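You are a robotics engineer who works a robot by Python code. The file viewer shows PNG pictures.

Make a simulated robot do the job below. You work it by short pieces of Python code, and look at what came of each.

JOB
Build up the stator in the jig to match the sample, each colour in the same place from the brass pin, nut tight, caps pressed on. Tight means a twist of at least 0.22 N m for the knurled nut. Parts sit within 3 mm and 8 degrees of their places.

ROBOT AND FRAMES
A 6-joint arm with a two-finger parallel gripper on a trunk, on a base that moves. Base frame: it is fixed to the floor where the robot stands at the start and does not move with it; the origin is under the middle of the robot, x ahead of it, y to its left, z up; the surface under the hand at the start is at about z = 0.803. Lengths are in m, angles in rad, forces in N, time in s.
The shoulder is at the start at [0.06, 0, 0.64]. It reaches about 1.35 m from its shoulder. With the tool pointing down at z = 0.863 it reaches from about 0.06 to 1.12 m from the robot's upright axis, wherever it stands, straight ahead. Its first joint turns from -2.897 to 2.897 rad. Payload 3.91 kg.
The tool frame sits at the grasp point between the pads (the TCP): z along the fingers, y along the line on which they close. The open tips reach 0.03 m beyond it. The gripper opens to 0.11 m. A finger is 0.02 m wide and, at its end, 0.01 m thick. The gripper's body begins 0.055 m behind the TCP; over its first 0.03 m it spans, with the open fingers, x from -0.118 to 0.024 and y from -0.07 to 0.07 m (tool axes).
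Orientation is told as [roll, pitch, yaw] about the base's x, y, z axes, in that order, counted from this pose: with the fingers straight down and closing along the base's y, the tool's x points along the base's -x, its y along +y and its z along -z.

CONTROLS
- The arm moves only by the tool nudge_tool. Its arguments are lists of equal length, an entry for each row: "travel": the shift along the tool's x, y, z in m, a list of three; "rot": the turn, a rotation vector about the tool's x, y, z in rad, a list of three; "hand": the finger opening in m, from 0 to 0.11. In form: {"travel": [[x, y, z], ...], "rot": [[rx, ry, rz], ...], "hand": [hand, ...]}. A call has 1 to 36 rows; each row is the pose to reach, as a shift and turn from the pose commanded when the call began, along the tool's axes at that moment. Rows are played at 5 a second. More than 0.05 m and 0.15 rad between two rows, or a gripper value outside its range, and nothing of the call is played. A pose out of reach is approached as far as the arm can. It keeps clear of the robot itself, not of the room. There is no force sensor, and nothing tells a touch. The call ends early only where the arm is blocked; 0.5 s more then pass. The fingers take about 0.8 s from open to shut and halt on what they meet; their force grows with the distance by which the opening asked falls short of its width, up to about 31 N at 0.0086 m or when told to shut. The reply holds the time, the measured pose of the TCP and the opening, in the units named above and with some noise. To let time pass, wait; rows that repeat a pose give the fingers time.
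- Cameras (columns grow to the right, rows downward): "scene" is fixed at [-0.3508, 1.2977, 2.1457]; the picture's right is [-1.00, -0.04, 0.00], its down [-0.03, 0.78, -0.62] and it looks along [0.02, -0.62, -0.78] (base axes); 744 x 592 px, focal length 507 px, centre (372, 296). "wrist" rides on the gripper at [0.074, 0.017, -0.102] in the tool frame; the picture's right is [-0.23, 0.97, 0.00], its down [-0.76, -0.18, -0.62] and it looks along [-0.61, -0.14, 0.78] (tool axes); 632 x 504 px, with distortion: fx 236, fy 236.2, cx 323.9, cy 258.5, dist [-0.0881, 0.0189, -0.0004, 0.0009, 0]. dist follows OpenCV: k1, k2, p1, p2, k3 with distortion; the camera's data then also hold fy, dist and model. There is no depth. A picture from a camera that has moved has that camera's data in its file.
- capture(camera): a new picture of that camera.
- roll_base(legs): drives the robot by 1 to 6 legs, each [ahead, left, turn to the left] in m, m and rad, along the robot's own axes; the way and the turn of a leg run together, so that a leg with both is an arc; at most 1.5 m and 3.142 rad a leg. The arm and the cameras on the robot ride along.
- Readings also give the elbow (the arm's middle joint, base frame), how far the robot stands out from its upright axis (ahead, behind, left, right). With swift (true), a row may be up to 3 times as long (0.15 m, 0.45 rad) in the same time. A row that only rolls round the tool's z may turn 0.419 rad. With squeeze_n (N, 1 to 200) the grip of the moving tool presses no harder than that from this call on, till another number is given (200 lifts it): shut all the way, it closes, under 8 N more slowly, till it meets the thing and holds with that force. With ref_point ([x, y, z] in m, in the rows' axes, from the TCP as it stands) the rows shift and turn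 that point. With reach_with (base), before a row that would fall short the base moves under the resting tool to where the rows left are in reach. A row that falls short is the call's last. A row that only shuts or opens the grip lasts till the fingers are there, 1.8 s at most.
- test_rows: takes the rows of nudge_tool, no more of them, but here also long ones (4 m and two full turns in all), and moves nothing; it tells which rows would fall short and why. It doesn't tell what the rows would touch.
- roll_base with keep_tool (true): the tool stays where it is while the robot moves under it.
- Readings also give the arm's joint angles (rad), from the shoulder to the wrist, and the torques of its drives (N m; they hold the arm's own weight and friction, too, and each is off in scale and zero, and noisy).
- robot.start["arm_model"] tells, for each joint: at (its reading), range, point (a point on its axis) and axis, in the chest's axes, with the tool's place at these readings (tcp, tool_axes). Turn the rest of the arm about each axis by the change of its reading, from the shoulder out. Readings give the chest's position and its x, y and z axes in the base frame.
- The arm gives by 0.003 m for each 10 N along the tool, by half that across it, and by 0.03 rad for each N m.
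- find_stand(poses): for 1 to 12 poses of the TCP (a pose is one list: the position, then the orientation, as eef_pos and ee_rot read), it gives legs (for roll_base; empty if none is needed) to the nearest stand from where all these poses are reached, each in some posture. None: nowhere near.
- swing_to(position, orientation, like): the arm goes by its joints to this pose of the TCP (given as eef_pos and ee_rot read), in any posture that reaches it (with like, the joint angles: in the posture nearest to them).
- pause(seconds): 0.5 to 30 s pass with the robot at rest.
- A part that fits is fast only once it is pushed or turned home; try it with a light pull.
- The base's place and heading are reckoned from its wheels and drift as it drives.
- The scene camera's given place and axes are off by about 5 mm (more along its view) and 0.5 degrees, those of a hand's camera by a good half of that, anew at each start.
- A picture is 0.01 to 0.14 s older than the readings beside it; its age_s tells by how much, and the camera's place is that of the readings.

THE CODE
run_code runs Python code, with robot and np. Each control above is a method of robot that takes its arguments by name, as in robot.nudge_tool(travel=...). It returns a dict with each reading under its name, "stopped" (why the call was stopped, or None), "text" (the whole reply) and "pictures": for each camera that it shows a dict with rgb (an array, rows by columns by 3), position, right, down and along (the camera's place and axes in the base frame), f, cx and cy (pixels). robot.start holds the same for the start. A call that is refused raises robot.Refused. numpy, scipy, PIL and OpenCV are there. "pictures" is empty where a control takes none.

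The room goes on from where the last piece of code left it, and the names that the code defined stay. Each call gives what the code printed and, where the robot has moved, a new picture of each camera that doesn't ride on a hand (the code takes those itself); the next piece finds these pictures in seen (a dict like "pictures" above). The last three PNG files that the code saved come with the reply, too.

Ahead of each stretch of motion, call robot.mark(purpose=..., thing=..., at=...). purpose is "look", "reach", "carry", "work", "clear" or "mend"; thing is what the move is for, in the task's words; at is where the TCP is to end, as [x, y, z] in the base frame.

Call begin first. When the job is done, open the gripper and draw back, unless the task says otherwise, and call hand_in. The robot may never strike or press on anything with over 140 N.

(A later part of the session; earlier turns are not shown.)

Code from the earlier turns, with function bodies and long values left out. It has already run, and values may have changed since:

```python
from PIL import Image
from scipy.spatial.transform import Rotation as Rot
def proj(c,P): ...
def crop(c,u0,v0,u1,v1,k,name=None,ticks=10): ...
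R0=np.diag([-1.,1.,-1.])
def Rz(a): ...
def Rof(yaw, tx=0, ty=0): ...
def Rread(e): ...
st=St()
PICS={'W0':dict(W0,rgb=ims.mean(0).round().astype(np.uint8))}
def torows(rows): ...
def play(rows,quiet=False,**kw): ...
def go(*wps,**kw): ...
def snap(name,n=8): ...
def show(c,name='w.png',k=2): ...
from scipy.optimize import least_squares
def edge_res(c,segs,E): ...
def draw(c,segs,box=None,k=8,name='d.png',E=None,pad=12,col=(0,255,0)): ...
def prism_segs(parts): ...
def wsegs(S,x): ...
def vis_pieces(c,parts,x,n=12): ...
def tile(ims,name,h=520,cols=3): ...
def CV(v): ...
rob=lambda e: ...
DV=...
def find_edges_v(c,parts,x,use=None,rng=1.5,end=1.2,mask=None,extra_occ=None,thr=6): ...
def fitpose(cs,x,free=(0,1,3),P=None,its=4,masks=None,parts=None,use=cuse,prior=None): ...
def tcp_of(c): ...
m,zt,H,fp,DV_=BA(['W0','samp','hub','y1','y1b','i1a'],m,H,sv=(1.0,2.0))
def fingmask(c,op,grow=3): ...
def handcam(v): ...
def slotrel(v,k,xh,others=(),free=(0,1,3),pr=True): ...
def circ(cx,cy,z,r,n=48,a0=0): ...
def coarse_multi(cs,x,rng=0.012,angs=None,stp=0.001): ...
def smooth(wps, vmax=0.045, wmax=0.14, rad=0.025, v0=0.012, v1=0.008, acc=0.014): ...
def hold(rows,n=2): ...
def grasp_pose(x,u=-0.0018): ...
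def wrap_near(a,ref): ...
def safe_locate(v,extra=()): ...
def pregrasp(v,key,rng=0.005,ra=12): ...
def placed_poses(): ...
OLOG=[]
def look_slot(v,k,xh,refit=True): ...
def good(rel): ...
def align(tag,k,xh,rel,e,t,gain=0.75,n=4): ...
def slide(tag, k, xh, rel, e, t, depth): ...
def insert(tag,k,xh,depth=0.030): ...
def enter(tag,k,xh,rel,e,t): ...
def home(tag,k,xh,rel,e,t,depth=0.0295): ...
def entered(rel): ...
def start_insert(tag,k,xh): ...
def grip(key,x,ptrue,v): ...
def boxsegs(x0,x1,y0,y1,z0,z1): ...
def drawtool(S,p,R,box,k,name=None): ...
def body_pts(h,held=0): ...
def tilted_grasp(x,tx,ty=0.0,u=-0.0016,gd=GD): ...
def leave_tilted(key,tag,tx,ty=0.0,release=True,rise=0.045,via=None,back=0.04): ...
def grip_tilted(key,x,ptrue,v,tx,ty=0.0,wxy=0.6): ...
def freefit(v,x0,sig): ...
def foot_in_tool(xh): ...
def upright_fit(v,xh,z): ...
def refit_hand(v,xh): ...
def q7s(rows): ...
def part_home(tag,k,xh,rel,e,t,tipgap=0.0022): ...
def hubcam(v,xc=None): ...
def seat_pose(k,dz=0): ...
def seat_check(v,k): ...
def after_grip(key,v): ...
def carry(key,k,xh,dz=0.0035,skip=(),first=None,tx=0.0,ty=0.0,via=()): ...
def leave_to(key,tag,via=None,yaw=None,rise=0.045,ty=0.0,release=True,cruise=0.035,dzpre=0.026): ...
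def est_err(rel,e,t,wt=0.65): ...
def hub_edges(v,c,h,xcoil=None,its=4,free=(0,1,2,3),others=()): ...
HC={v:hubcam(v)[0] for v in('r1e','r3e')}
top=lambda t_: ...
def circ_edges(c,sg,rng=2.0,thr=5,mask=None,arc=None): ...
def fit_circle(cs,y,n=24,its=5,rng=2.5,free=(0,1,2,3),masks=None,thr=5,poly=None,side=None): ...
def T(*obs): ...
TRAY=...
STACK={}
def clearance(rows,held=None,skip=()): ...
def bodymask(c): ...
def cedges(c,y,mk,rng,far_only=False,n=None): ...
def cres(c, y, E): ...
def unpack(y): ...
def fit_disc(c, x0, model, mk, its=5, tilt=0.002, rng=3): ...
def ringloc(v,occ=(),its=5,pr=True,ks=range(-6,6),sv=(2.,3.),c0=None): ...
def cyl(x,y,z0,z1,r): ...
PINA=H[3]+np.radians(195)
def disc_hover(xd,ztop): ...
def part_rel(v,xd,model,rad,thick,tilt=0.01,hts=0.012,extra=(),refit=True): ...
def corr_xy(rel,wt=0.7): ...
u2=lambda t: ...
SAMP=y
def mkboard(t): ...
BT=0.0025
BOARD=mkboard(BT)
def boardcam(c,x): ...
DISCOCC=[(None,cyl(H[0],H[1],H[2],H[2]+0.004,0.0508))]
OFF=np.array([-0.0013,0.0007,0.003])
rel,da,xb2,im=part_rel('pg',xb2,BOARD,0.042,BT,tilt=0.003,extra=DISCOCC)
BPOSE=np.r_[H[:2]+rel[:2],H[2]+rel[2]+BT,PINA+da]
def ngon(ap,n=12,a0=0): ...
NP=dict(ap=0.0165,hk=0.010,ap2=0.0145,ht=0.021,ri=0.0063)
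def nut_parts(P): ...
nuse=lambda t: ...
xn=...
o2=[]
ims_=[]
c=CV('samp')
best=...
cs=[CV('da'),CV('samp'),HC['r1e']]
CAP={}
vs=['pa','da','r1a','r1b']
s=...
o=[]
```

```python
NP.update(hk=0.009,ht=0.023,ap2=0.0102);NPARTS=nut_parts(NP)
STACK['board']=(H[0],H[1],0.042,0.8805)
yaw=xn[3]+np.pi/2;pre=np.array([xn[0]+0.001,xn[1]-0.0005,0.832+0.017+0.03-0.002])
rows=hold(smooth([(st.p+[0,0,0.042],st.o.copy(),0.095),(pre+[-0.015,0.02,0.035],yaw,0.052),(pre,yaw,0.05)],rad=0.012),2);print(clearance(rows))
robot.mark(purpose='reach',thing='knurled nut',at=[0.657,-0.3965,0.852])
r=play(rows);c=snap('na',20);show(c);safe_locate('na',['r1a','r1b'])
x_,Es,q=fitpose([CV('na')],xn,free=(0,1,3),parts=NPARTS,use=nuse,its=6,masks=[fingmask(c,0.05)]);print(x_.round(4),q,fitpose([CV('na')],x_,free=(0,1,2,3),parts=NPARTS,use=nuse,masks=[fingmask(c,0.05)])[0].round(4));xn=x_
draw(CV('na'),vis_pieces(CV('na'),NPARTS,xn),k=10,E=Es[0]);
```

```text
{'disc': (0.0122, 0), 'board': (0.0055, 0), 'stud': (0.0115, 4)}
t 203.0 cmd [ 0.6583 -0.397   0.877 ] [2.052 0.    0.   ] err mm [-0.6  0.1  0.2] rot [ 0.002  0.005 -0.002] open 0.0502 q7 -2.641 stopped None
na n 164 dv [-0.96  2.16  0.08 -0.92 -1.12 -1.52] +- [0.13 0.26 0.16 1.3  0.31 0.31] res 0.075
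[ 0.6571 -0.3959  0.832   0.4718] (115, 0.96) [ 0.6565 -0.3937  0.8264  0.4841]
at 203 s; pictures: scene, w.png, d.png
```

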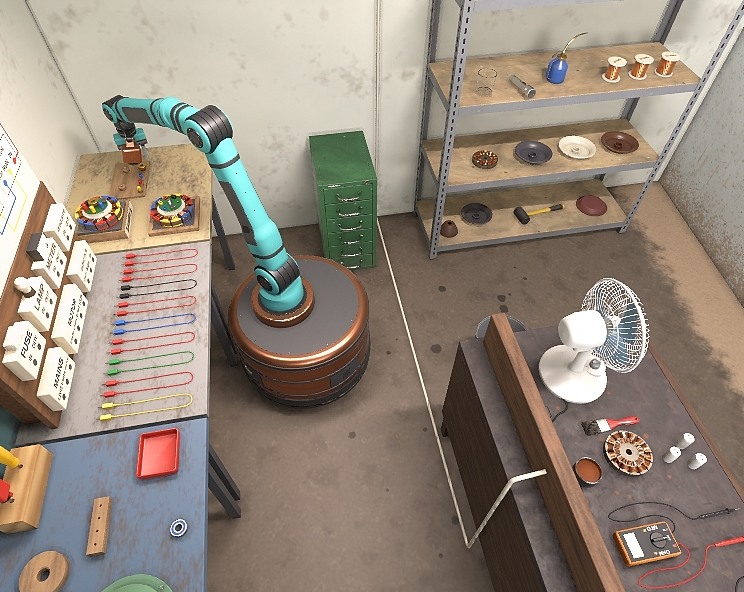

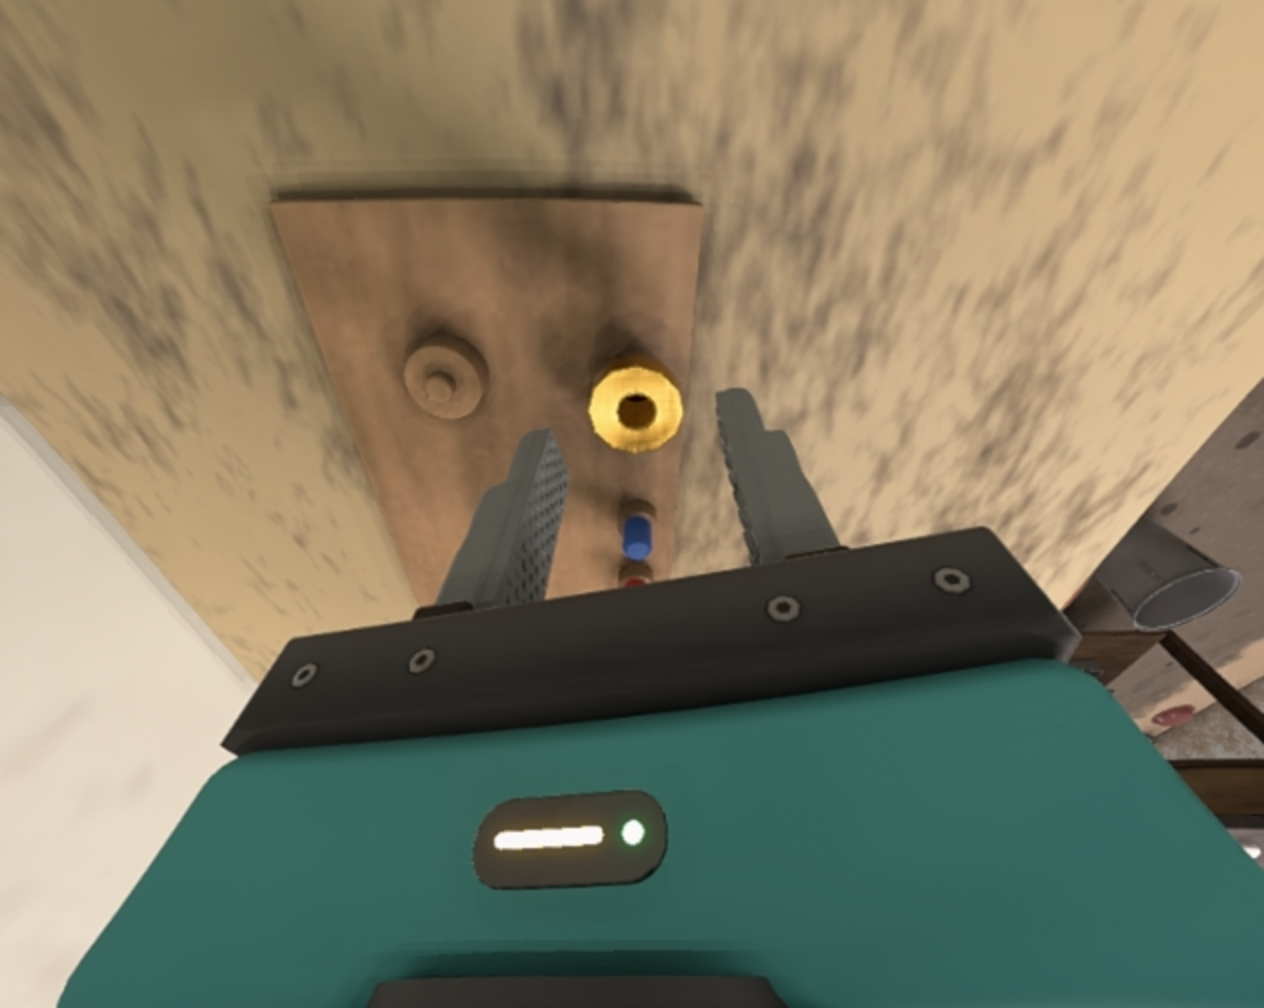

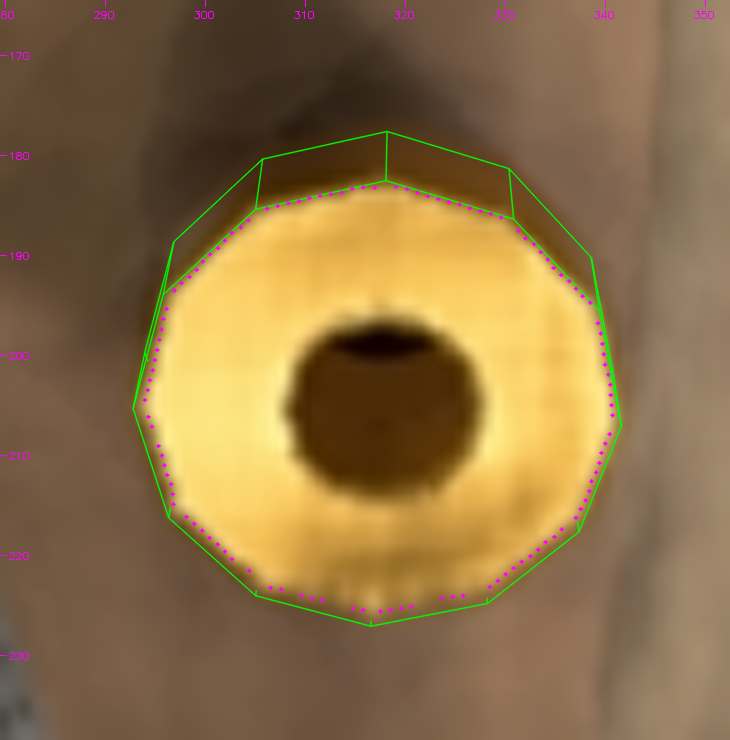

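```python
xn[:2]=[0.6572,-0.3962];pt,_=tcp_of(CV('na'));d=pt-st.p;print(d*1e3);d[:2]=0.7*d[:2]+0.3*OFF[:2];d[2]=0.0032
tg=np.r_[xn[:2],0.832-0.010+0.03]-d
r=go(dict(p=tg+[0,0,0.012],h=0.045,v=0.016),dict(p=tg+[0,0,0.003],h=0.043),dict(p=tg,h=0.042),dict(n=1),dict(h=0.0))
c=snap('nb',20);safe_locate('nb',['na','r1a','r1b']);p,R=tcp_of(CV('nb'));print('top in hand by table',(0.832-p[2])*1e3)
def nut_hand(v,x0,zs=0.0001,aps=(0.0158,0.01637)):
    ch=handcam(v);mk=fingmask(ch,PICS[v]['read']['opening'],5);x=np.array(x0,float);ap=0.0161
    for it in range(6):
        Es=find_edges_v(ch,nut_parts(dict(NP,ap=ap)),x,nuse,rng=2.5 if it<2 else 1.5,mask=mk)
        def f(d):
            z=x+d[:4]*[1e-3,1e-3,1e-3,0.02];S,_=prism_segs(nut_parts(dict(NP,ap=ap+d[4]*1e-3)));return np.r_[rob(edge_res(ch,wsegs(S,z),Es)/0.3),(z[2]-x0[2])/zs,(z[3]-x0[3])/0.02,(z[1]-x0[1])/0.0003,(ap+d[4]*1e-3-0.0161)/0.0002]
        s=least_squares(f,np.zeros(5));x=x+s.x[:4]*[1e-3,1e-3,1e-3,0.02];ap+=s.x[4]*1e-3
    print(v,'nut in hand',(x*1e3).round(2),'ap',round(ap*1e3,2),len(Es),np.median(abs(s.fun)).round(2))
    return x,draw(ch,np.concatenate([vis_pieces(ch,nut_parts(dict(NP,ap=ap)),x),circ(x[0],x[1],x[2],0.0068,24)]),k=9,E=Es,name=None)
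xk,im=nut_hand('nb',[0,0.0001,0.832-p[2],0]);Image.fromarray(im).save('d.png')
```

```text
[-2.07336261  0.73164584  1.87887999]
t 205.3 cmd [ 0.659  -0.3969  0.8488] [2.052 0.    0.   ] err mm [-1.2  0.   1.3] rot [-0.002 -0.    -0.002] open 0.0318 q7 -2.637 stopped None
nb n 140 dv [-0.57  1.61 -0.03 -1.55 -1.4  -1.32] +- [0.13 0.17 0.12 1.03 0.46 0.28] res 0.051
top in hand by table -19.981668049127045
nb nut in hand [ -1.74  -0.04 -19.99  -2.28] ap 15.79 95 0.56
at 205 s; pictures: scene, d.png
```

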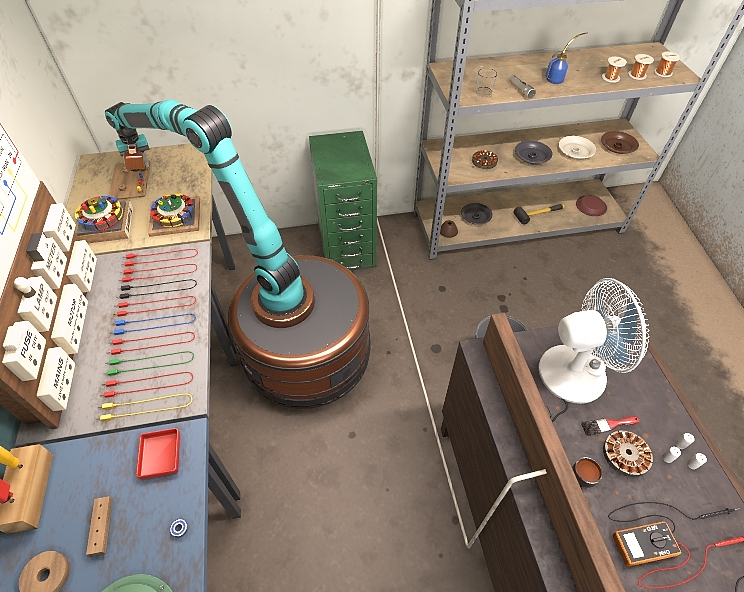

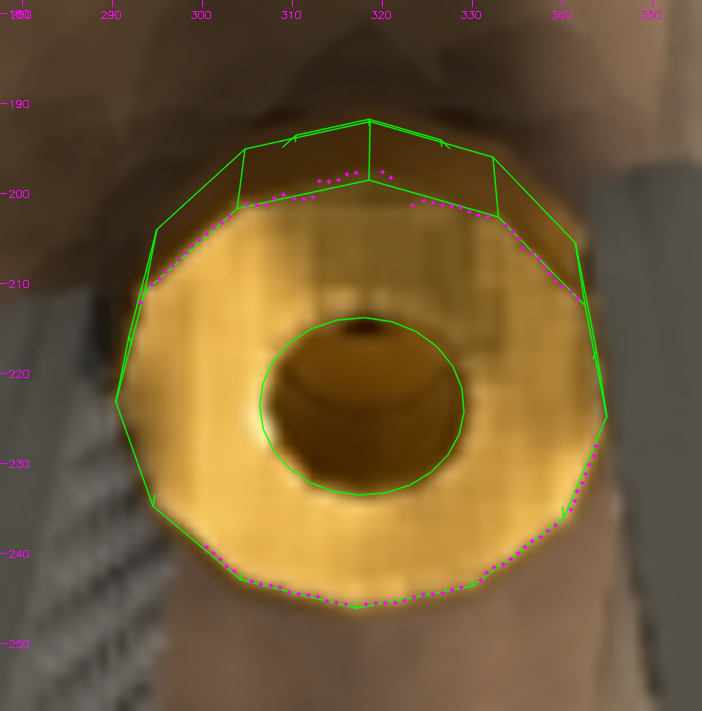

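```python
xk=np.array([-0.0016,0.0001,-0.020,0]);TRAY.pop('nut')
def nut_tcp(yaw,zb,cxy=None): return np.r_[H[:2] if cxy is None else cxy,H[2]+zb+0.023]-Rz(yaw)@xk[:3]-OFF
yaw=2.58;p=nut_tcp(yaw,0.0395)
rows=hold(smooth([(st.p+[0,0,0.055],st.o.copy(),0),(np.r_[p[:2]+[0.06,-0.078],0.947],2.38,0),(p+[0,0,0.013],yaw,0),(p,yaw,0)],v1=0.004,rad=0.02),2);print(clearance(rows,held=(0.011,0.043,0.032)),abs(q7s(rows)).max())
robot.mark(purpose='carry',thing='knurled nut',at=(p-[0,0,0.008]).round(4).tolist())
r=play(rows);c=snap('nc',20);show(c)
STACKOCC=DISCOCC+[(None,cyl(H[0],H[1],H[2]+0.016,H[2]+0.019,0.0425)),(None,cyl(H[0],H[1],H[2]+0.019,H[2]+0.027,0.039))]
def nut_rel(v,fit=True):
    c,E=ringloc(v,STACKOCC);p,R=tcp_of(c);HC[v]=c;im=None;x=xk
    if fit: x,im=nut_hand(v,xk,zs=0.001)
    rel=p+R@R0@(xk[:3]-[0,0,0.023])-H[:3];off=p-st.p;OLOG.append((v,None,off))
    print('  nut underside from hub centre',(rel*1e3).round(2),'true-cmd',(off*1e3).round(2),PICS[v]['read']['joint torques']);return rel,im,x
rel,im,_=nut_rel('nc')
x_,q,im2=fit_disc(HC['nc'],np.r_[BPOSE,0,0],[((0,0,0,0.04177),False,0.5,None),((0.028,0,0,0.00295),False,0.2,None)],bodymask(PICS['nc']),tilt=0.05,rng=2);print('board',((x_[:3]-H[:3])*1e3).round(2),(x_[3:]-[PINA,0,0]).round(3),q)
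tile([im,im2],'d.png',h=650)
```

```text
{'stud': (0.0023, 13), 'pin': (0.013, 11), 'board': (0.0128, 13)} 2.8882871519629654
t 208.8 cmd [ 0.4487 -0.1238  0.9333] [2.58 0.   0.  ] err mm [-2.6 -0.1  2.1] rot [ 0.003 -0.003  0.   ] open 0.0318 q7 -2.892 stopped None
nc ring dv [-0.29  1.61 -0.45 -1.14  0.51 -1.04] 998 0.41
nc nut in hand [ -1.55  -0.14 -20.19   0.91] ap 15.92 95 0.74
  nut underside from hub centre [-1.900e-01  1.000e-02  3.994e+01] true-cmd [-1.49  0.58  3.45] [2.9, -4.34, -2.34, -22.51, -0.23, -0.21, 0.14]
board [-0.33  0.13 19.66] [0.002 0.036 0.023] [(248, 0.27), (0, 0)]
at 209 s; pictures: scene, w.png, d.png
```

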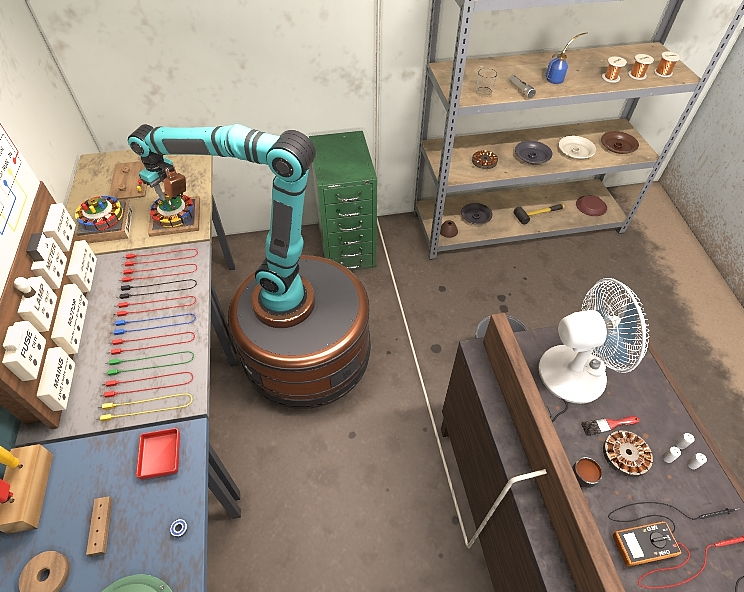

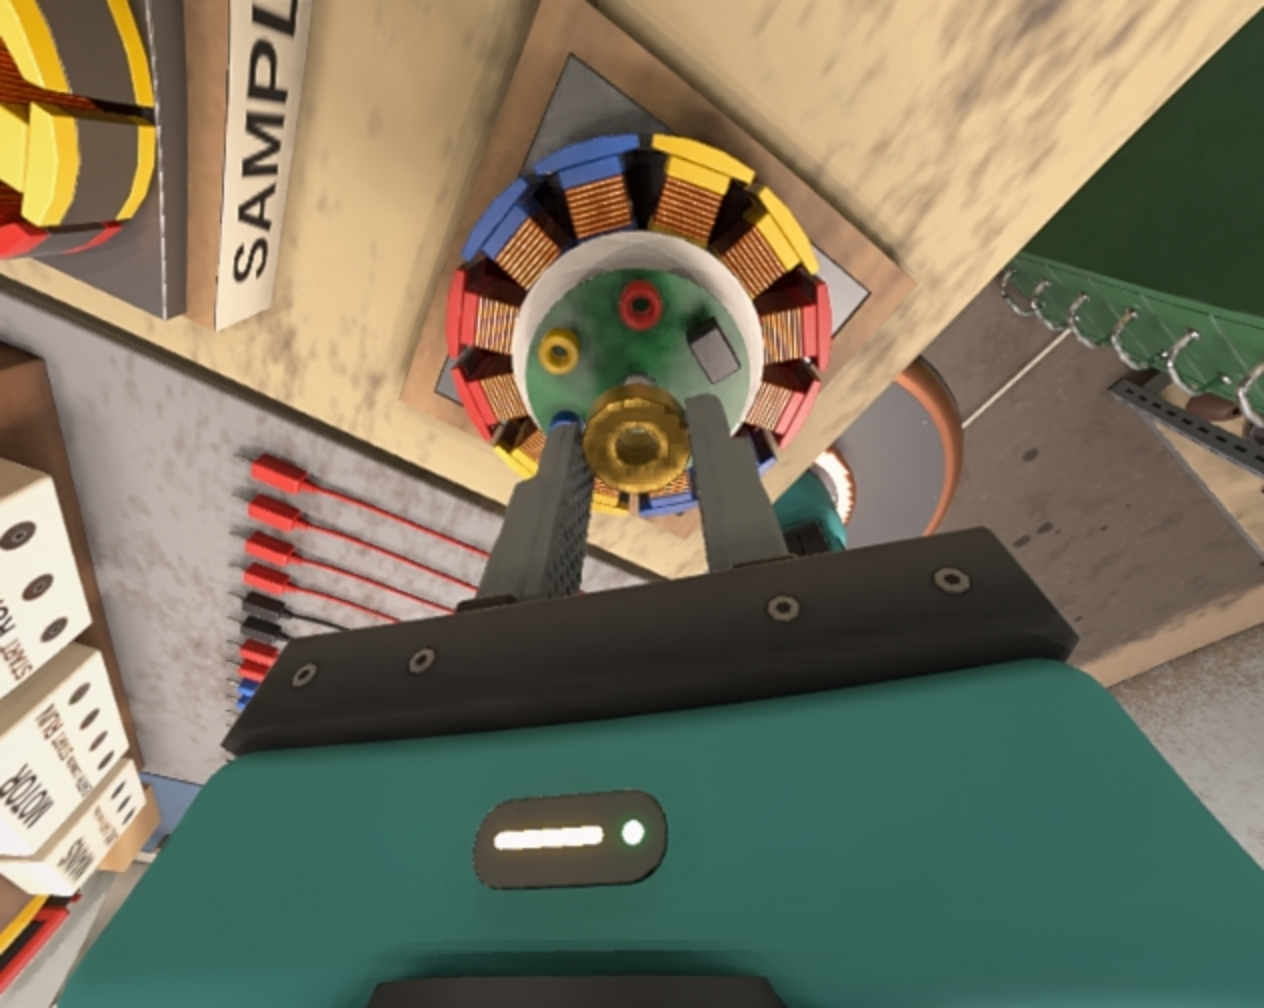

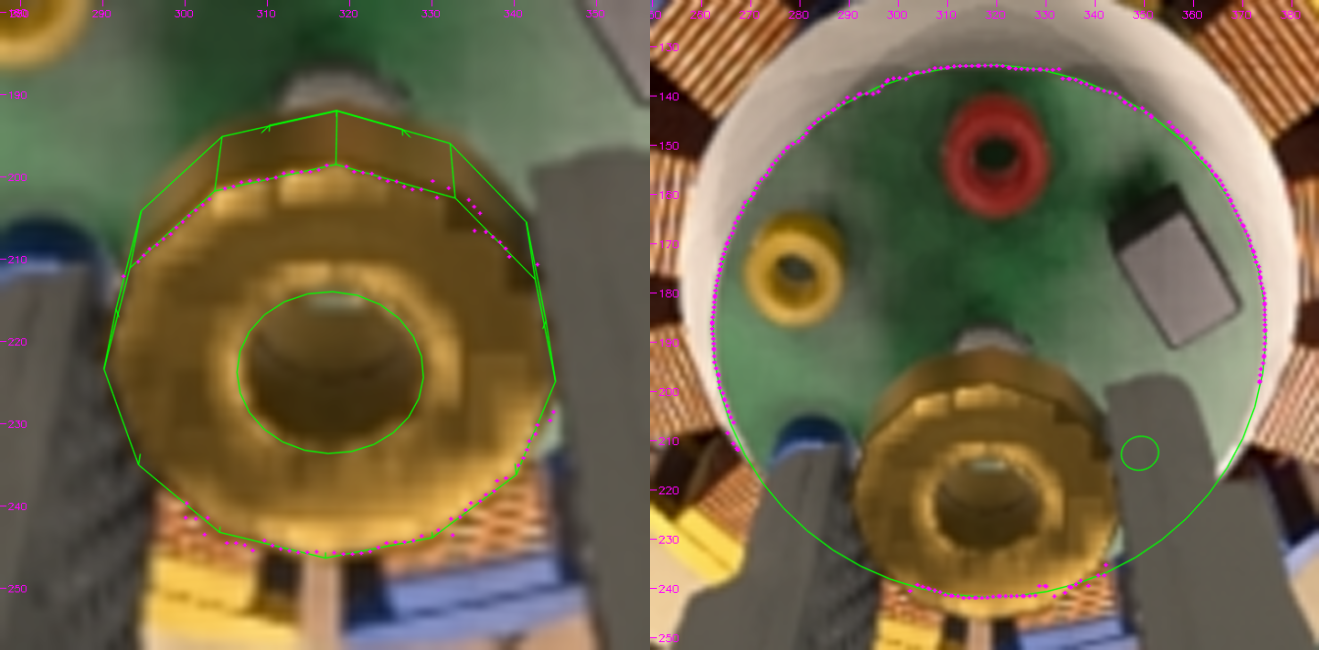

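```python
p0=st.p-corr_xy(rel);z0=st.p[2]-rel[2]
go(dict(p=np.r_[p0[:2],z0+0.0315],v=0.0025),dict(n=1),quiet=True)
snap('nd',12);rel,im,x_=nut_rel('nd');ims_=[im]
for i in range(3):
    want=st.p[2]-z0
    if rel[2]-want>0.0015 or abs(x_[2]-xk[2])>0.0012 or PICS[list(PICS)[-1]]['read']['joint torques'][3]>-20.3: break
    go(dict(p=st.p-np.r_[rel[:2]*0.5,0.004],v=0.002),dict(n=1),quiet=True)
    snap('ne%d'%i,12);rel,im,x_=nut_rel('ne%d'%i);ims_.append(im)
tile(ims_,'d.png',h=450,cols=4)
```

```text
nd ring dv [-0.77  0.87  1.02 -0.21  0.44 -0.35] 1034 0.41
nd nut in hand [ -1.64   0.25 -20.44 -11.38] ap 16.04 95 0.75
  nut underside from hub centre [ 0.45 -0.49 31.89] true-cmd [-0.93  0.12  3.83] [2.92, -4.06, -2.24, -22.96, -0.03, -0.14, 0.11]
ne0 ring dv [ 0.49  0.74 -0.06 -0.7  -0.55 -0.99] 1063 0.41
ne0 nut in hand [ -1.64   0.19 -20.42 -22.15] ap 16.01 94 0.69
  nut underside from hub centre [ 0.45 -0.16 26.68] true-cmd [-0.75  0.27  2.62] [2.0, -4.3, -2.27, -22.56, -0.02, -0.2, 0.15]
ne1 ring dv [ 0.27  1.15  0.12 -0.36  0.48 -0.8 ] 1084 0.41
ne1 nut in hand [-1.860e+00  7.000e-02 -2.056e+01 -7.748e+01] ap 15.91 92 0.84
  nut underside from hub centre [-0.06  0.26 22.56] true-cmd [-1.04  0.51  2.51] [2.66, -4.58, -2.59, -23.09, -0.27, -0.54, 0.14]
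ne2 ring dv [ 0.22  1.14  0.07 -0.07  0.48 -0.62] 1079 0.41
ne2 nut in hand [ -1.95   0.23 -20.61 -83.53] ap 15.98 90 0.93
  nut underside from hub centre [-0.08  0.24 22.56] true-cmd [-1.13  0.63  6.51] [2.42, -0.87, -2.14, -18.54, -0.3, -0.06, 0.18]
at 213 s; pictures: scene, d.png
```

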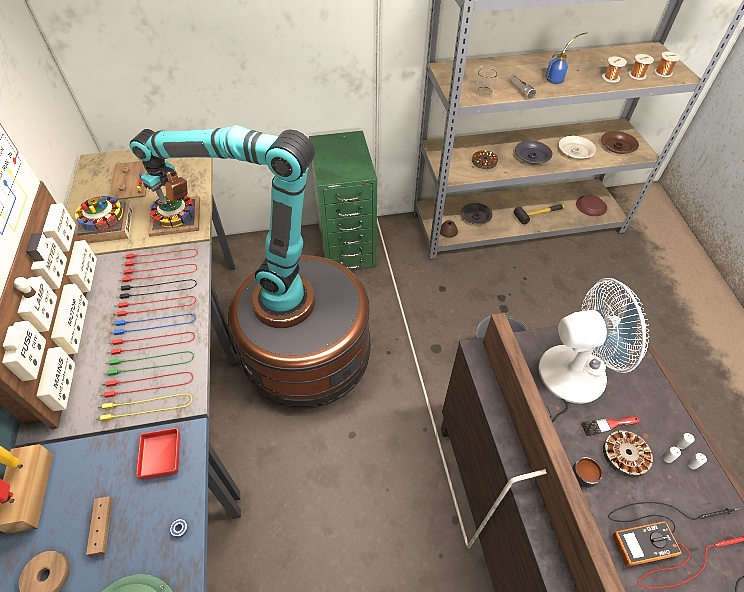

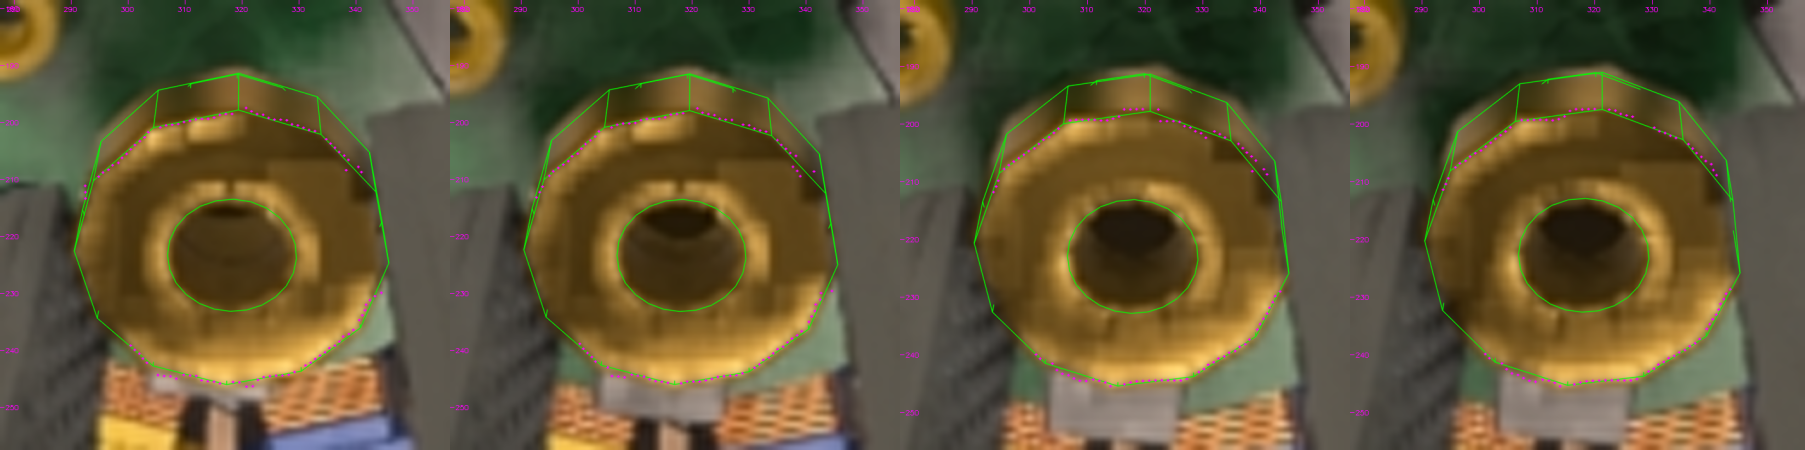

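```python
def turn(dyaw,dz,w=0.145,settle=1,**kw):
    cen=st.p+Rz(st.o[0])@np.r_[xk[:2],0];n=int(np.ceil(abs(dyaw)/w));rows=[]
    for i in range(1,n+1):
        a=st.o[0]+dyaw*i/n;rows.append((cen-Rz(a)@np.r_[xk[:2],0]+[0,0,dz*i/n],np.array([a,0,0]),0.0))
    return play(hold(rows,settle),**kw)
robot.mark(purpose='work',thing='knurled nut',at=[round(H[0],4),round(H[1],4),0.915])
r=turn(-2.1,0.0012,squeeze_n=16)
snap('nf',12);rel,im,x_=nut_rel('nf');tile([im,crop(PICS['nf'],210,70,430,280,4)],'d.png',h=650)
```

```text
t 216.5 cmd [ 0.4512 -0.1239  0.914 ] [0.48 0.   0.  ] err mm [-1.9 -0.2  4.5] rot [-0.005 -0.003  0.006] open 0.0311 q7 -0.789 stopped None
nf ring dv [ 0.01 -1.07 -0.38 -0.95  0.88  2.92] 1099 0.34
nf nut in hand [ -2.72   0.12 -19.13 -99.96] ap 16.37 86 0.54
  nut underside from hub centre [ 0.4   0.04 22.01] true-cmd [-0.78  0.86  4.75] [2.08, -2.94, -2.28, -19.36, -0.08, -0.02, 0.18]
at 216 s; pictures: scene, d.png
```

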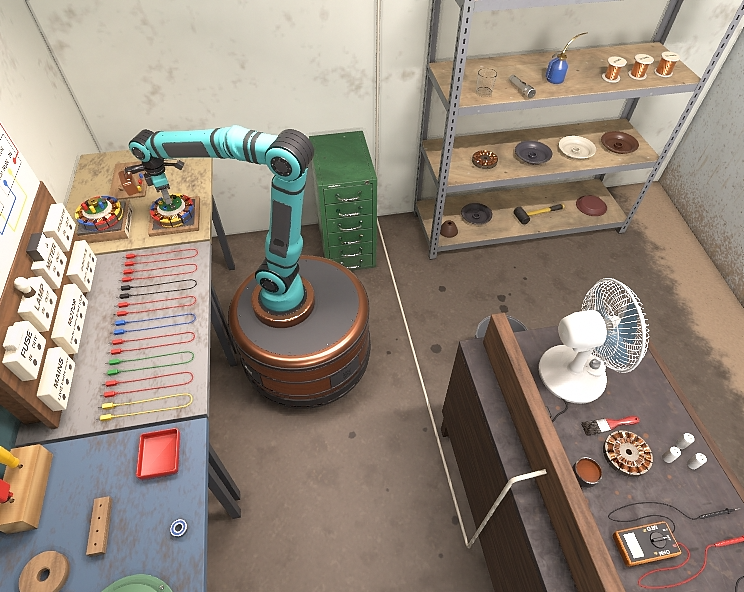

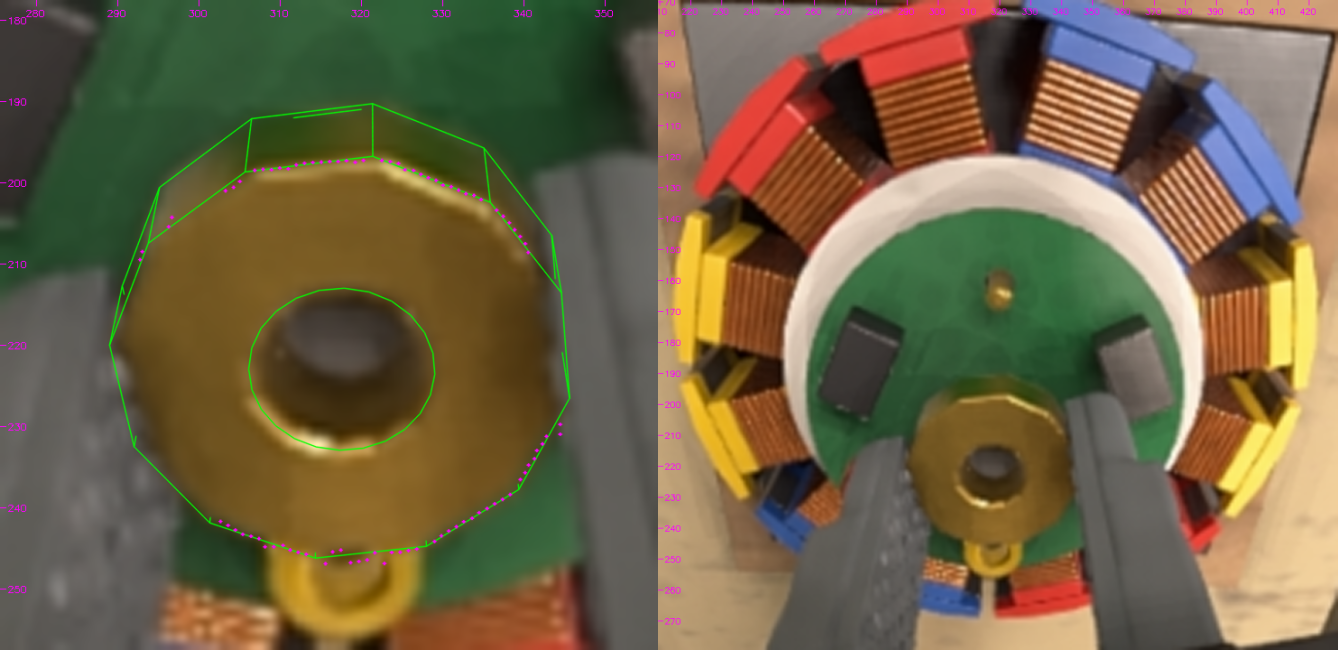

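```python
def turn_rows(dyaw,dz,w=0.145):
    cen=st.p+Rz(st.o[0])@np.r_[xk[:2],0];n=int(np.ceil(abs(dyaw)/w));rows=[]
    for i in range(1,n+1):
        a=st.o[0]+dyaw*i/n;rows.append((cen-Rz(a)@np.r_[xk[:2],0]+[0,0,dz*i/n],np.array([a,0,0]),0.0))
    return rows
rows=turn_rows(-3.0,-0.0008)
print(clearance(rows,held=(0.001,0.0,0.031),skip=('stud','board','pin','disc')),q7s(rows)[[0,-1]])
```

```text
{} [-0.64435388  2.20763678]
at 216 s; pictures: none, as the robot has not moved
```

```python
robot.mark(purpose='work',thing='knurled nut',at=[0.4465,-0.124,0.916])
r=turn(-1.8,-0.0005,settle=0); print(r['joint torques'])
if abs(r['joint torques'][6]-0.15)<0.15 and not r['stopped']:
    r=turn(-1.7,-0.0005,settle=1); print(r['joint torques'])
print(r['text'])
snap('n5',8); rel,im,x=nut_rel('n5')
from PIL import Image
Image.fromarray(PICS['n5']['rgb']).resize((1264,1008)).save('n5.png')
```

```text
t 219.6 cmd [ 0.45   -0.1261  0.9135] [-1.32  0.    0.  ] err mm [-0.4  0.5  4.7] rot [-0.002  0.     0.004] open 0.0311 q7 1.005 stopped None
[2.62, -2.3, -1.99, -19.82, -0.32, -0.38, 0.16]
t 222.6 cmd [ 0.4481 -0.1247  0.913 ] [-3.02  0.    0.  ] err mm [-1.7 -0.4  3.5] rot [-0.001  0.001  0.001] open 0.0311 q7 2.707 stopped None
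[1.13, -3.06, -2.29, -18.92, 0.52, -0.14, 0.18]
time: 222.6
eef_pos: [0.4464, -0.1251, 0.9165]
ee_rot: [0.001, -0.001, -3.019]
opening: 0.0311
joint angles: [0.311, -0.307, 0.0, 2.138, 0.0, 1.309, 2.707]
joint torques: [1.13, -3.06, -2.29, -18.92, 0.52, -0.14, 0.18]
elbow: [-0.069, 0.0406, 1.219]
joints allow a turn about the tool's z of: [0.175, -5.585]
robot x, y, heading: [0.0018, 0.0013, -0.003]
stands out: [0.549, 0.305, 0.305, 0.305]
chest position: [0.0605, 0.0005, 0.6393]
chest axes: [[1.0, -0.0001, -0.0013], [0.0001, 1.0, 0.0003], [0.0013, -0.0003, 1.0]]
n5 ring dv [0.8  1.71 0.46 1.09 0.53 0.12] 1090 0.32
n5 nut in hand [ -1.75  -0.1  -20.54 -92.27] ap 15.83 94 0.69
  nut underside from hub centre [-0.11  0.03 20.97] true-cmd [-1.08  0.65  4.72] [1.13, -3.06, -2.29, -18.92, 0.52, -0.14, 0.18]
at 223 s; pictures: scene, n5.png
```

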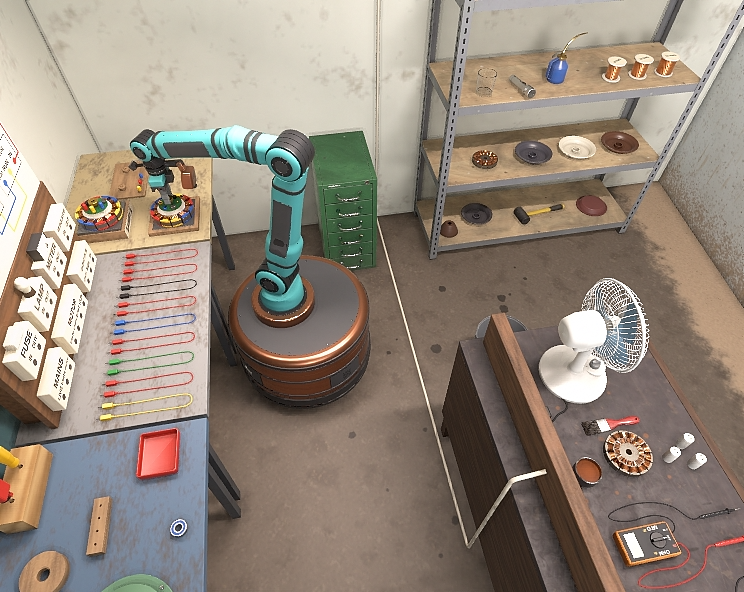

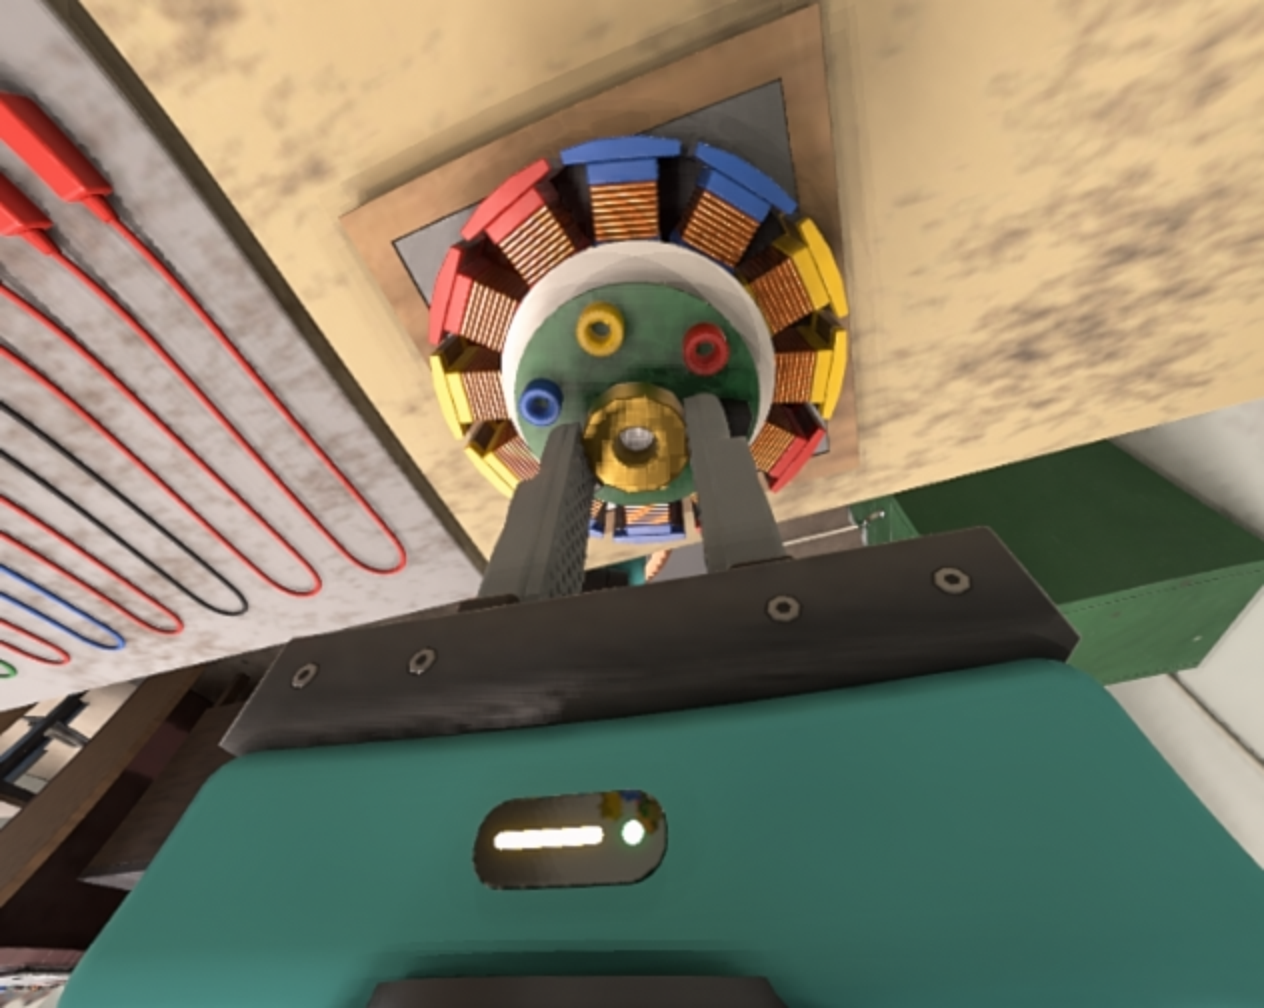

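```python
def play2(rows,quiet=False,**kw):
    assert len(rows)<=36
    r=robot.nudge_tool(**torows(rows),**kw)
    st.p,st.o,st.h=rows[-1][0].copy(),rows[-1][1].copy(),rows[-1][2];st.r=r
    er=Rot.from_matrix(Rread(r['ee_rot'])@Rof(*st.o).T).as_rotvec()
    st.log.append((st.p.copy(),st.o.copy(),st.h,{k:v for k,v in r.items() if k!='pictures'}))
    if not quiet: print('t',r['time'],'cmd',np.round(st.p,4),np.round(st.o,3),'err mm',np.round((np.array(r['eef_pos'])-st.p)*1e3,1),'rot',np.round(er,3),'open',r['opening'],'q7',r['joint angles'][6],'stopped',r['stopped'],r['joint torques'])
    if r['stopped']: print(r['text'])
    return r
def regrip_rows(back,z,op=0.046):
    pc=np.r_[H[:2]-OFF[:2],z];o0=st.o.copy()
    rows=[(st.p.copy(),o0,op),(pc,o0,op)]
    n=int(np.ceil(back/0.36))
    s=np.r_[0.5,np.ones(n-1),0.5];s=np.cumsum(s)/s.sum()
    rows+=[(pc,np.array([o0[0]+back*t,0,0]),op) for t in s]
    return rows
rows=regrip_rows(np.radians(300),0.9145)
print(len(rows),q7s(rows)[[0,-1]],clearance(rows,skip=('stud',)))
print(robot.test_rows(**torows(rows))['text'])
```

```text
18 [ 2.70921871 -2.52549057] {'board': (0.0055, 0), 'pin': (0.0055, 17)}
would fall short: row 12, 13, 14, 15, 16, 17, 18 (row 12: joint 6 at its end (1 is at the shoulder); short by 0.002 m and 2.653 rad; another posture of the arm reaches the last pose; with reach_with the robot looks for a place from which the rows are in reach)
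at 223 s; pictures: scene
```

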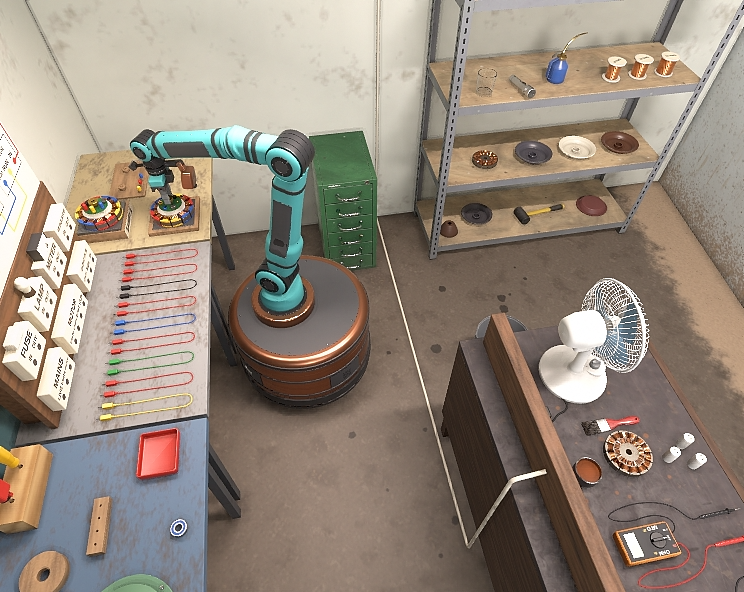

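```python
_tr=torows
def torows(rows):
    d=_tr(rows)
    if all(abs(o[1])+abs(o[2])<1e-9 for p,o,h in rows) and abs(st.o[1])+abs(st.o[2])<1e-9:
        d['rot']=[[0.,0.,float(-(o[0]-st.o[0]))] for p,o,h in rows]
    return d
a=_tr(rows);b=torows(rows)
print(np.round(a['rot'],3)[[2,5,12,-1]],np.round(b['rot'],3)[[2,5,12,-1]])
print(robot.test_rows(**b)['text'])
```

```text
[[ 0.     0.    -0.175]
 [ 0.     0.    -1.222]
 [ 0.     0.     2.618]
 [ 0.     0.     1.047]] [[ 0.     0.    -0.175]
 [ 0.     0.    -1.222]
 [ 0.     0.    -3.665]
 [ 0.     0.    -5.236]]
every row is in reach
at 223 s; pictures: scene
```

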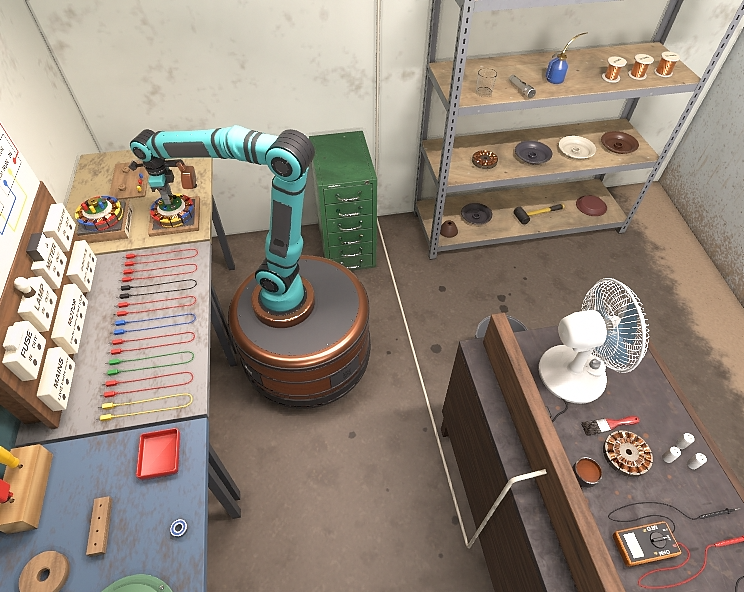

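```python
robot.mark(purpose='work',thing='knurled nut',at=[0.4487,-0.124,0.9175])
r=play2(hold(rows,1))
snap('n6',8)
c,E=ringloc('n6',STACKOCC);p,R=tcp_of(c);HC['n6']=c
print('tcp-H',((p-H[:3])*1e3).round(2),'off',((p-st.p)*1e3).round(2))
x0=np.r_[Rz(-st.o[0])@(np.r_[H[:2],H[2]+0.0207+0.023]-p),0];print(x0)
x,im=nut_hand('n6',x0,zs=0.001)
print('nut underside',((p+R@R0@(x[:3]-[0,0,0.023])-H[:3])*1e3).round(2))
Image.fromarray(PICS['n6']['rgb']).crop((220,120,420,320)).resize((1000,1000),Image.BICUBIC).save('n6.png')
```

```text
t 227.1 cmd [ 0.45   -0.1247  0.9145] [2.216 0.    0.   ] err mm [-0.  -0.3  1. ] rot [ 0.005 -0.003  0.007] open 0.0459 q7 -2.536 stopped None [1.98, -4.12, -2.12, -22.46, -0.13, -0.12, 0.19]
n6 ring dv [ 0.91  0.73 -0.12  0.5   0.59 -2.51] 1054 0.38
tcp-H [ 0.76 -0.07 62.71] off [-0.54  0.63  1.97]
[ 0.00051152  0.00056365 -0.01900574  0.        ]
n6 nut in hand [   0.32    0.65  -19.17 -105.27] ap 16.09 137 0.72
nut underside [ 0.11 -0.06 20.53]
at 227 s; pictures: scene, n6.png
```

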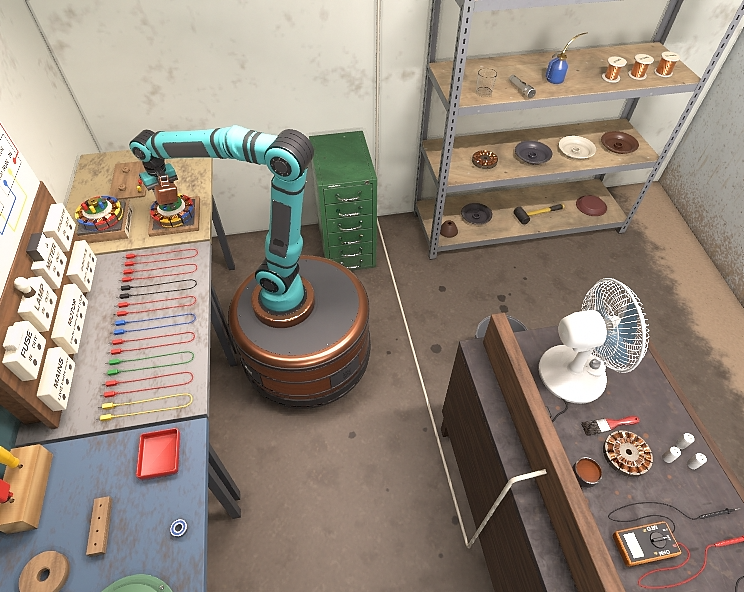

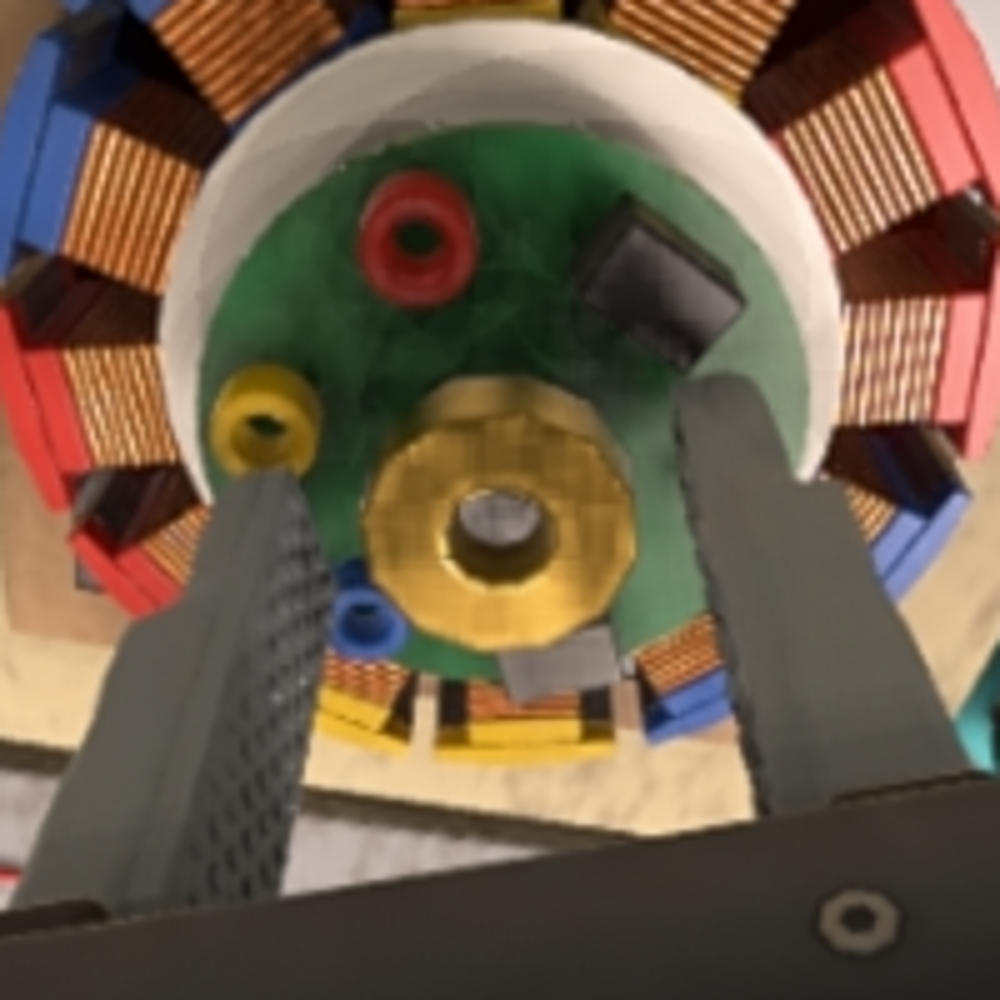

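```python
xk=np.array([0.,0.,-0.0192,0.])
robot.mark(purpose='work',thing='knurled nut',at=[0.4487,-0.124,0.915])
r=play2([(st.p.copy(),st.o.copy(),0.0)]*2+turn_rows(-2.9,-0.0014))
for k in range(3):
    if abs(r['joint torques'][6]-0.17)>0.12 or r['stopped']: break
    r=play2(turn_rows(-0.75,-0.00024))
print(r['text'])
snap('n7',8); rel,im,x=nut_rel('n7')
Image.fromarray(PICS['n7']['rgb']).crop((180,60,460,340)).resize((1120,1120),Image.BICUBIC).save('n7.png')
```

```text
t 232.7 cmd [ 0.45   -0.1247  0.9131] [-0.684  0.     0.   ] err mm [-1.1  0.3  1.4] rot [ 0.003  0.003 -0.001] open 0.0331 q7 0.372 stopped None [4.31, -5.33, -2.4, -24.89, -1.0, -0.68, 0.15]
t 234.5 cmd [ 0.45   -0.1247  0.9129] [-1.434  0.     0.   ] err mm [-0.7  0.5  1.4] rot [ 0.003 -0.002 -0.001] open 0.0331 q7 1.122 stopped None [2.83, -5.66, -2.42, -23.92, -0.6, -0.17, 0.2]
t 236.2 cmd [ 0.45   -0.1247  0.9126] [-2.184  0.     0.   ] err mm [-0.2  1.7  1.5] rot [ 0.005 -0.006 -0.002] open 0.0331 q7 1.869 stopped None [5.34, -5.76, -2.52, -21.43, -1.48, 0.45, 0.19]
t 237.9 cmd [ 0.45   -0.1247  0.9124] [-2.934  0.     0.   ] err mm [0.1 1.4 1.6] rot [ 0.002 -0.005  0.   ] open 0.0331 q7 2.623 stopped None [4.17, -2.84, -2.48, -21.42, -1.02, -0.24, 0.14]
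time: 237.9
eef_pos: [0.4501, -0.1233, 0.914]
ee_rot: [-0.001, 0.005, -2.934]
opening: 0.0331
joint angles: [0.312, -0.305, 0.0, 2.142, 0.002, 1.299, 2.623]
joint torques: [4.17, -2.84, -2.48, -21.42, -1.02, -0.24, 0.14]
elbow: [-0.0668, 0.0406, 1.2181]
joints allow a turn about the tool's z of: [0.349, -5.585]
robot x, y, heading: [0.0018, 0.0013, -0.003]
stands out: [0.55, 0.305, 0.305, 0.305]
chest position: [0.0606, 0.0008, 0.6393]
chest axes: [[1.0, 0.0002, -0.0014], [-0.0002, 1.0, -0.0002], [0.0014, 0.0002, 1.0]]
n7 ring dv [ 0.98  1.54 -0.17 -0.04  0.    6.85] 1081 0.31
n7 nut in hand [   0.62   -0.11  -19.6  -103.68] ap 15.92 107 0.67
  nut underside from hub centre [ 0.55  0.19 19.1 ] true-cmd [-0.85  0.86  2.69] [4.17, -2.84, -2.48, -21.42, -1.02, -0.24, 0.14]
at 238 s; pictures: scene, n7.png
```

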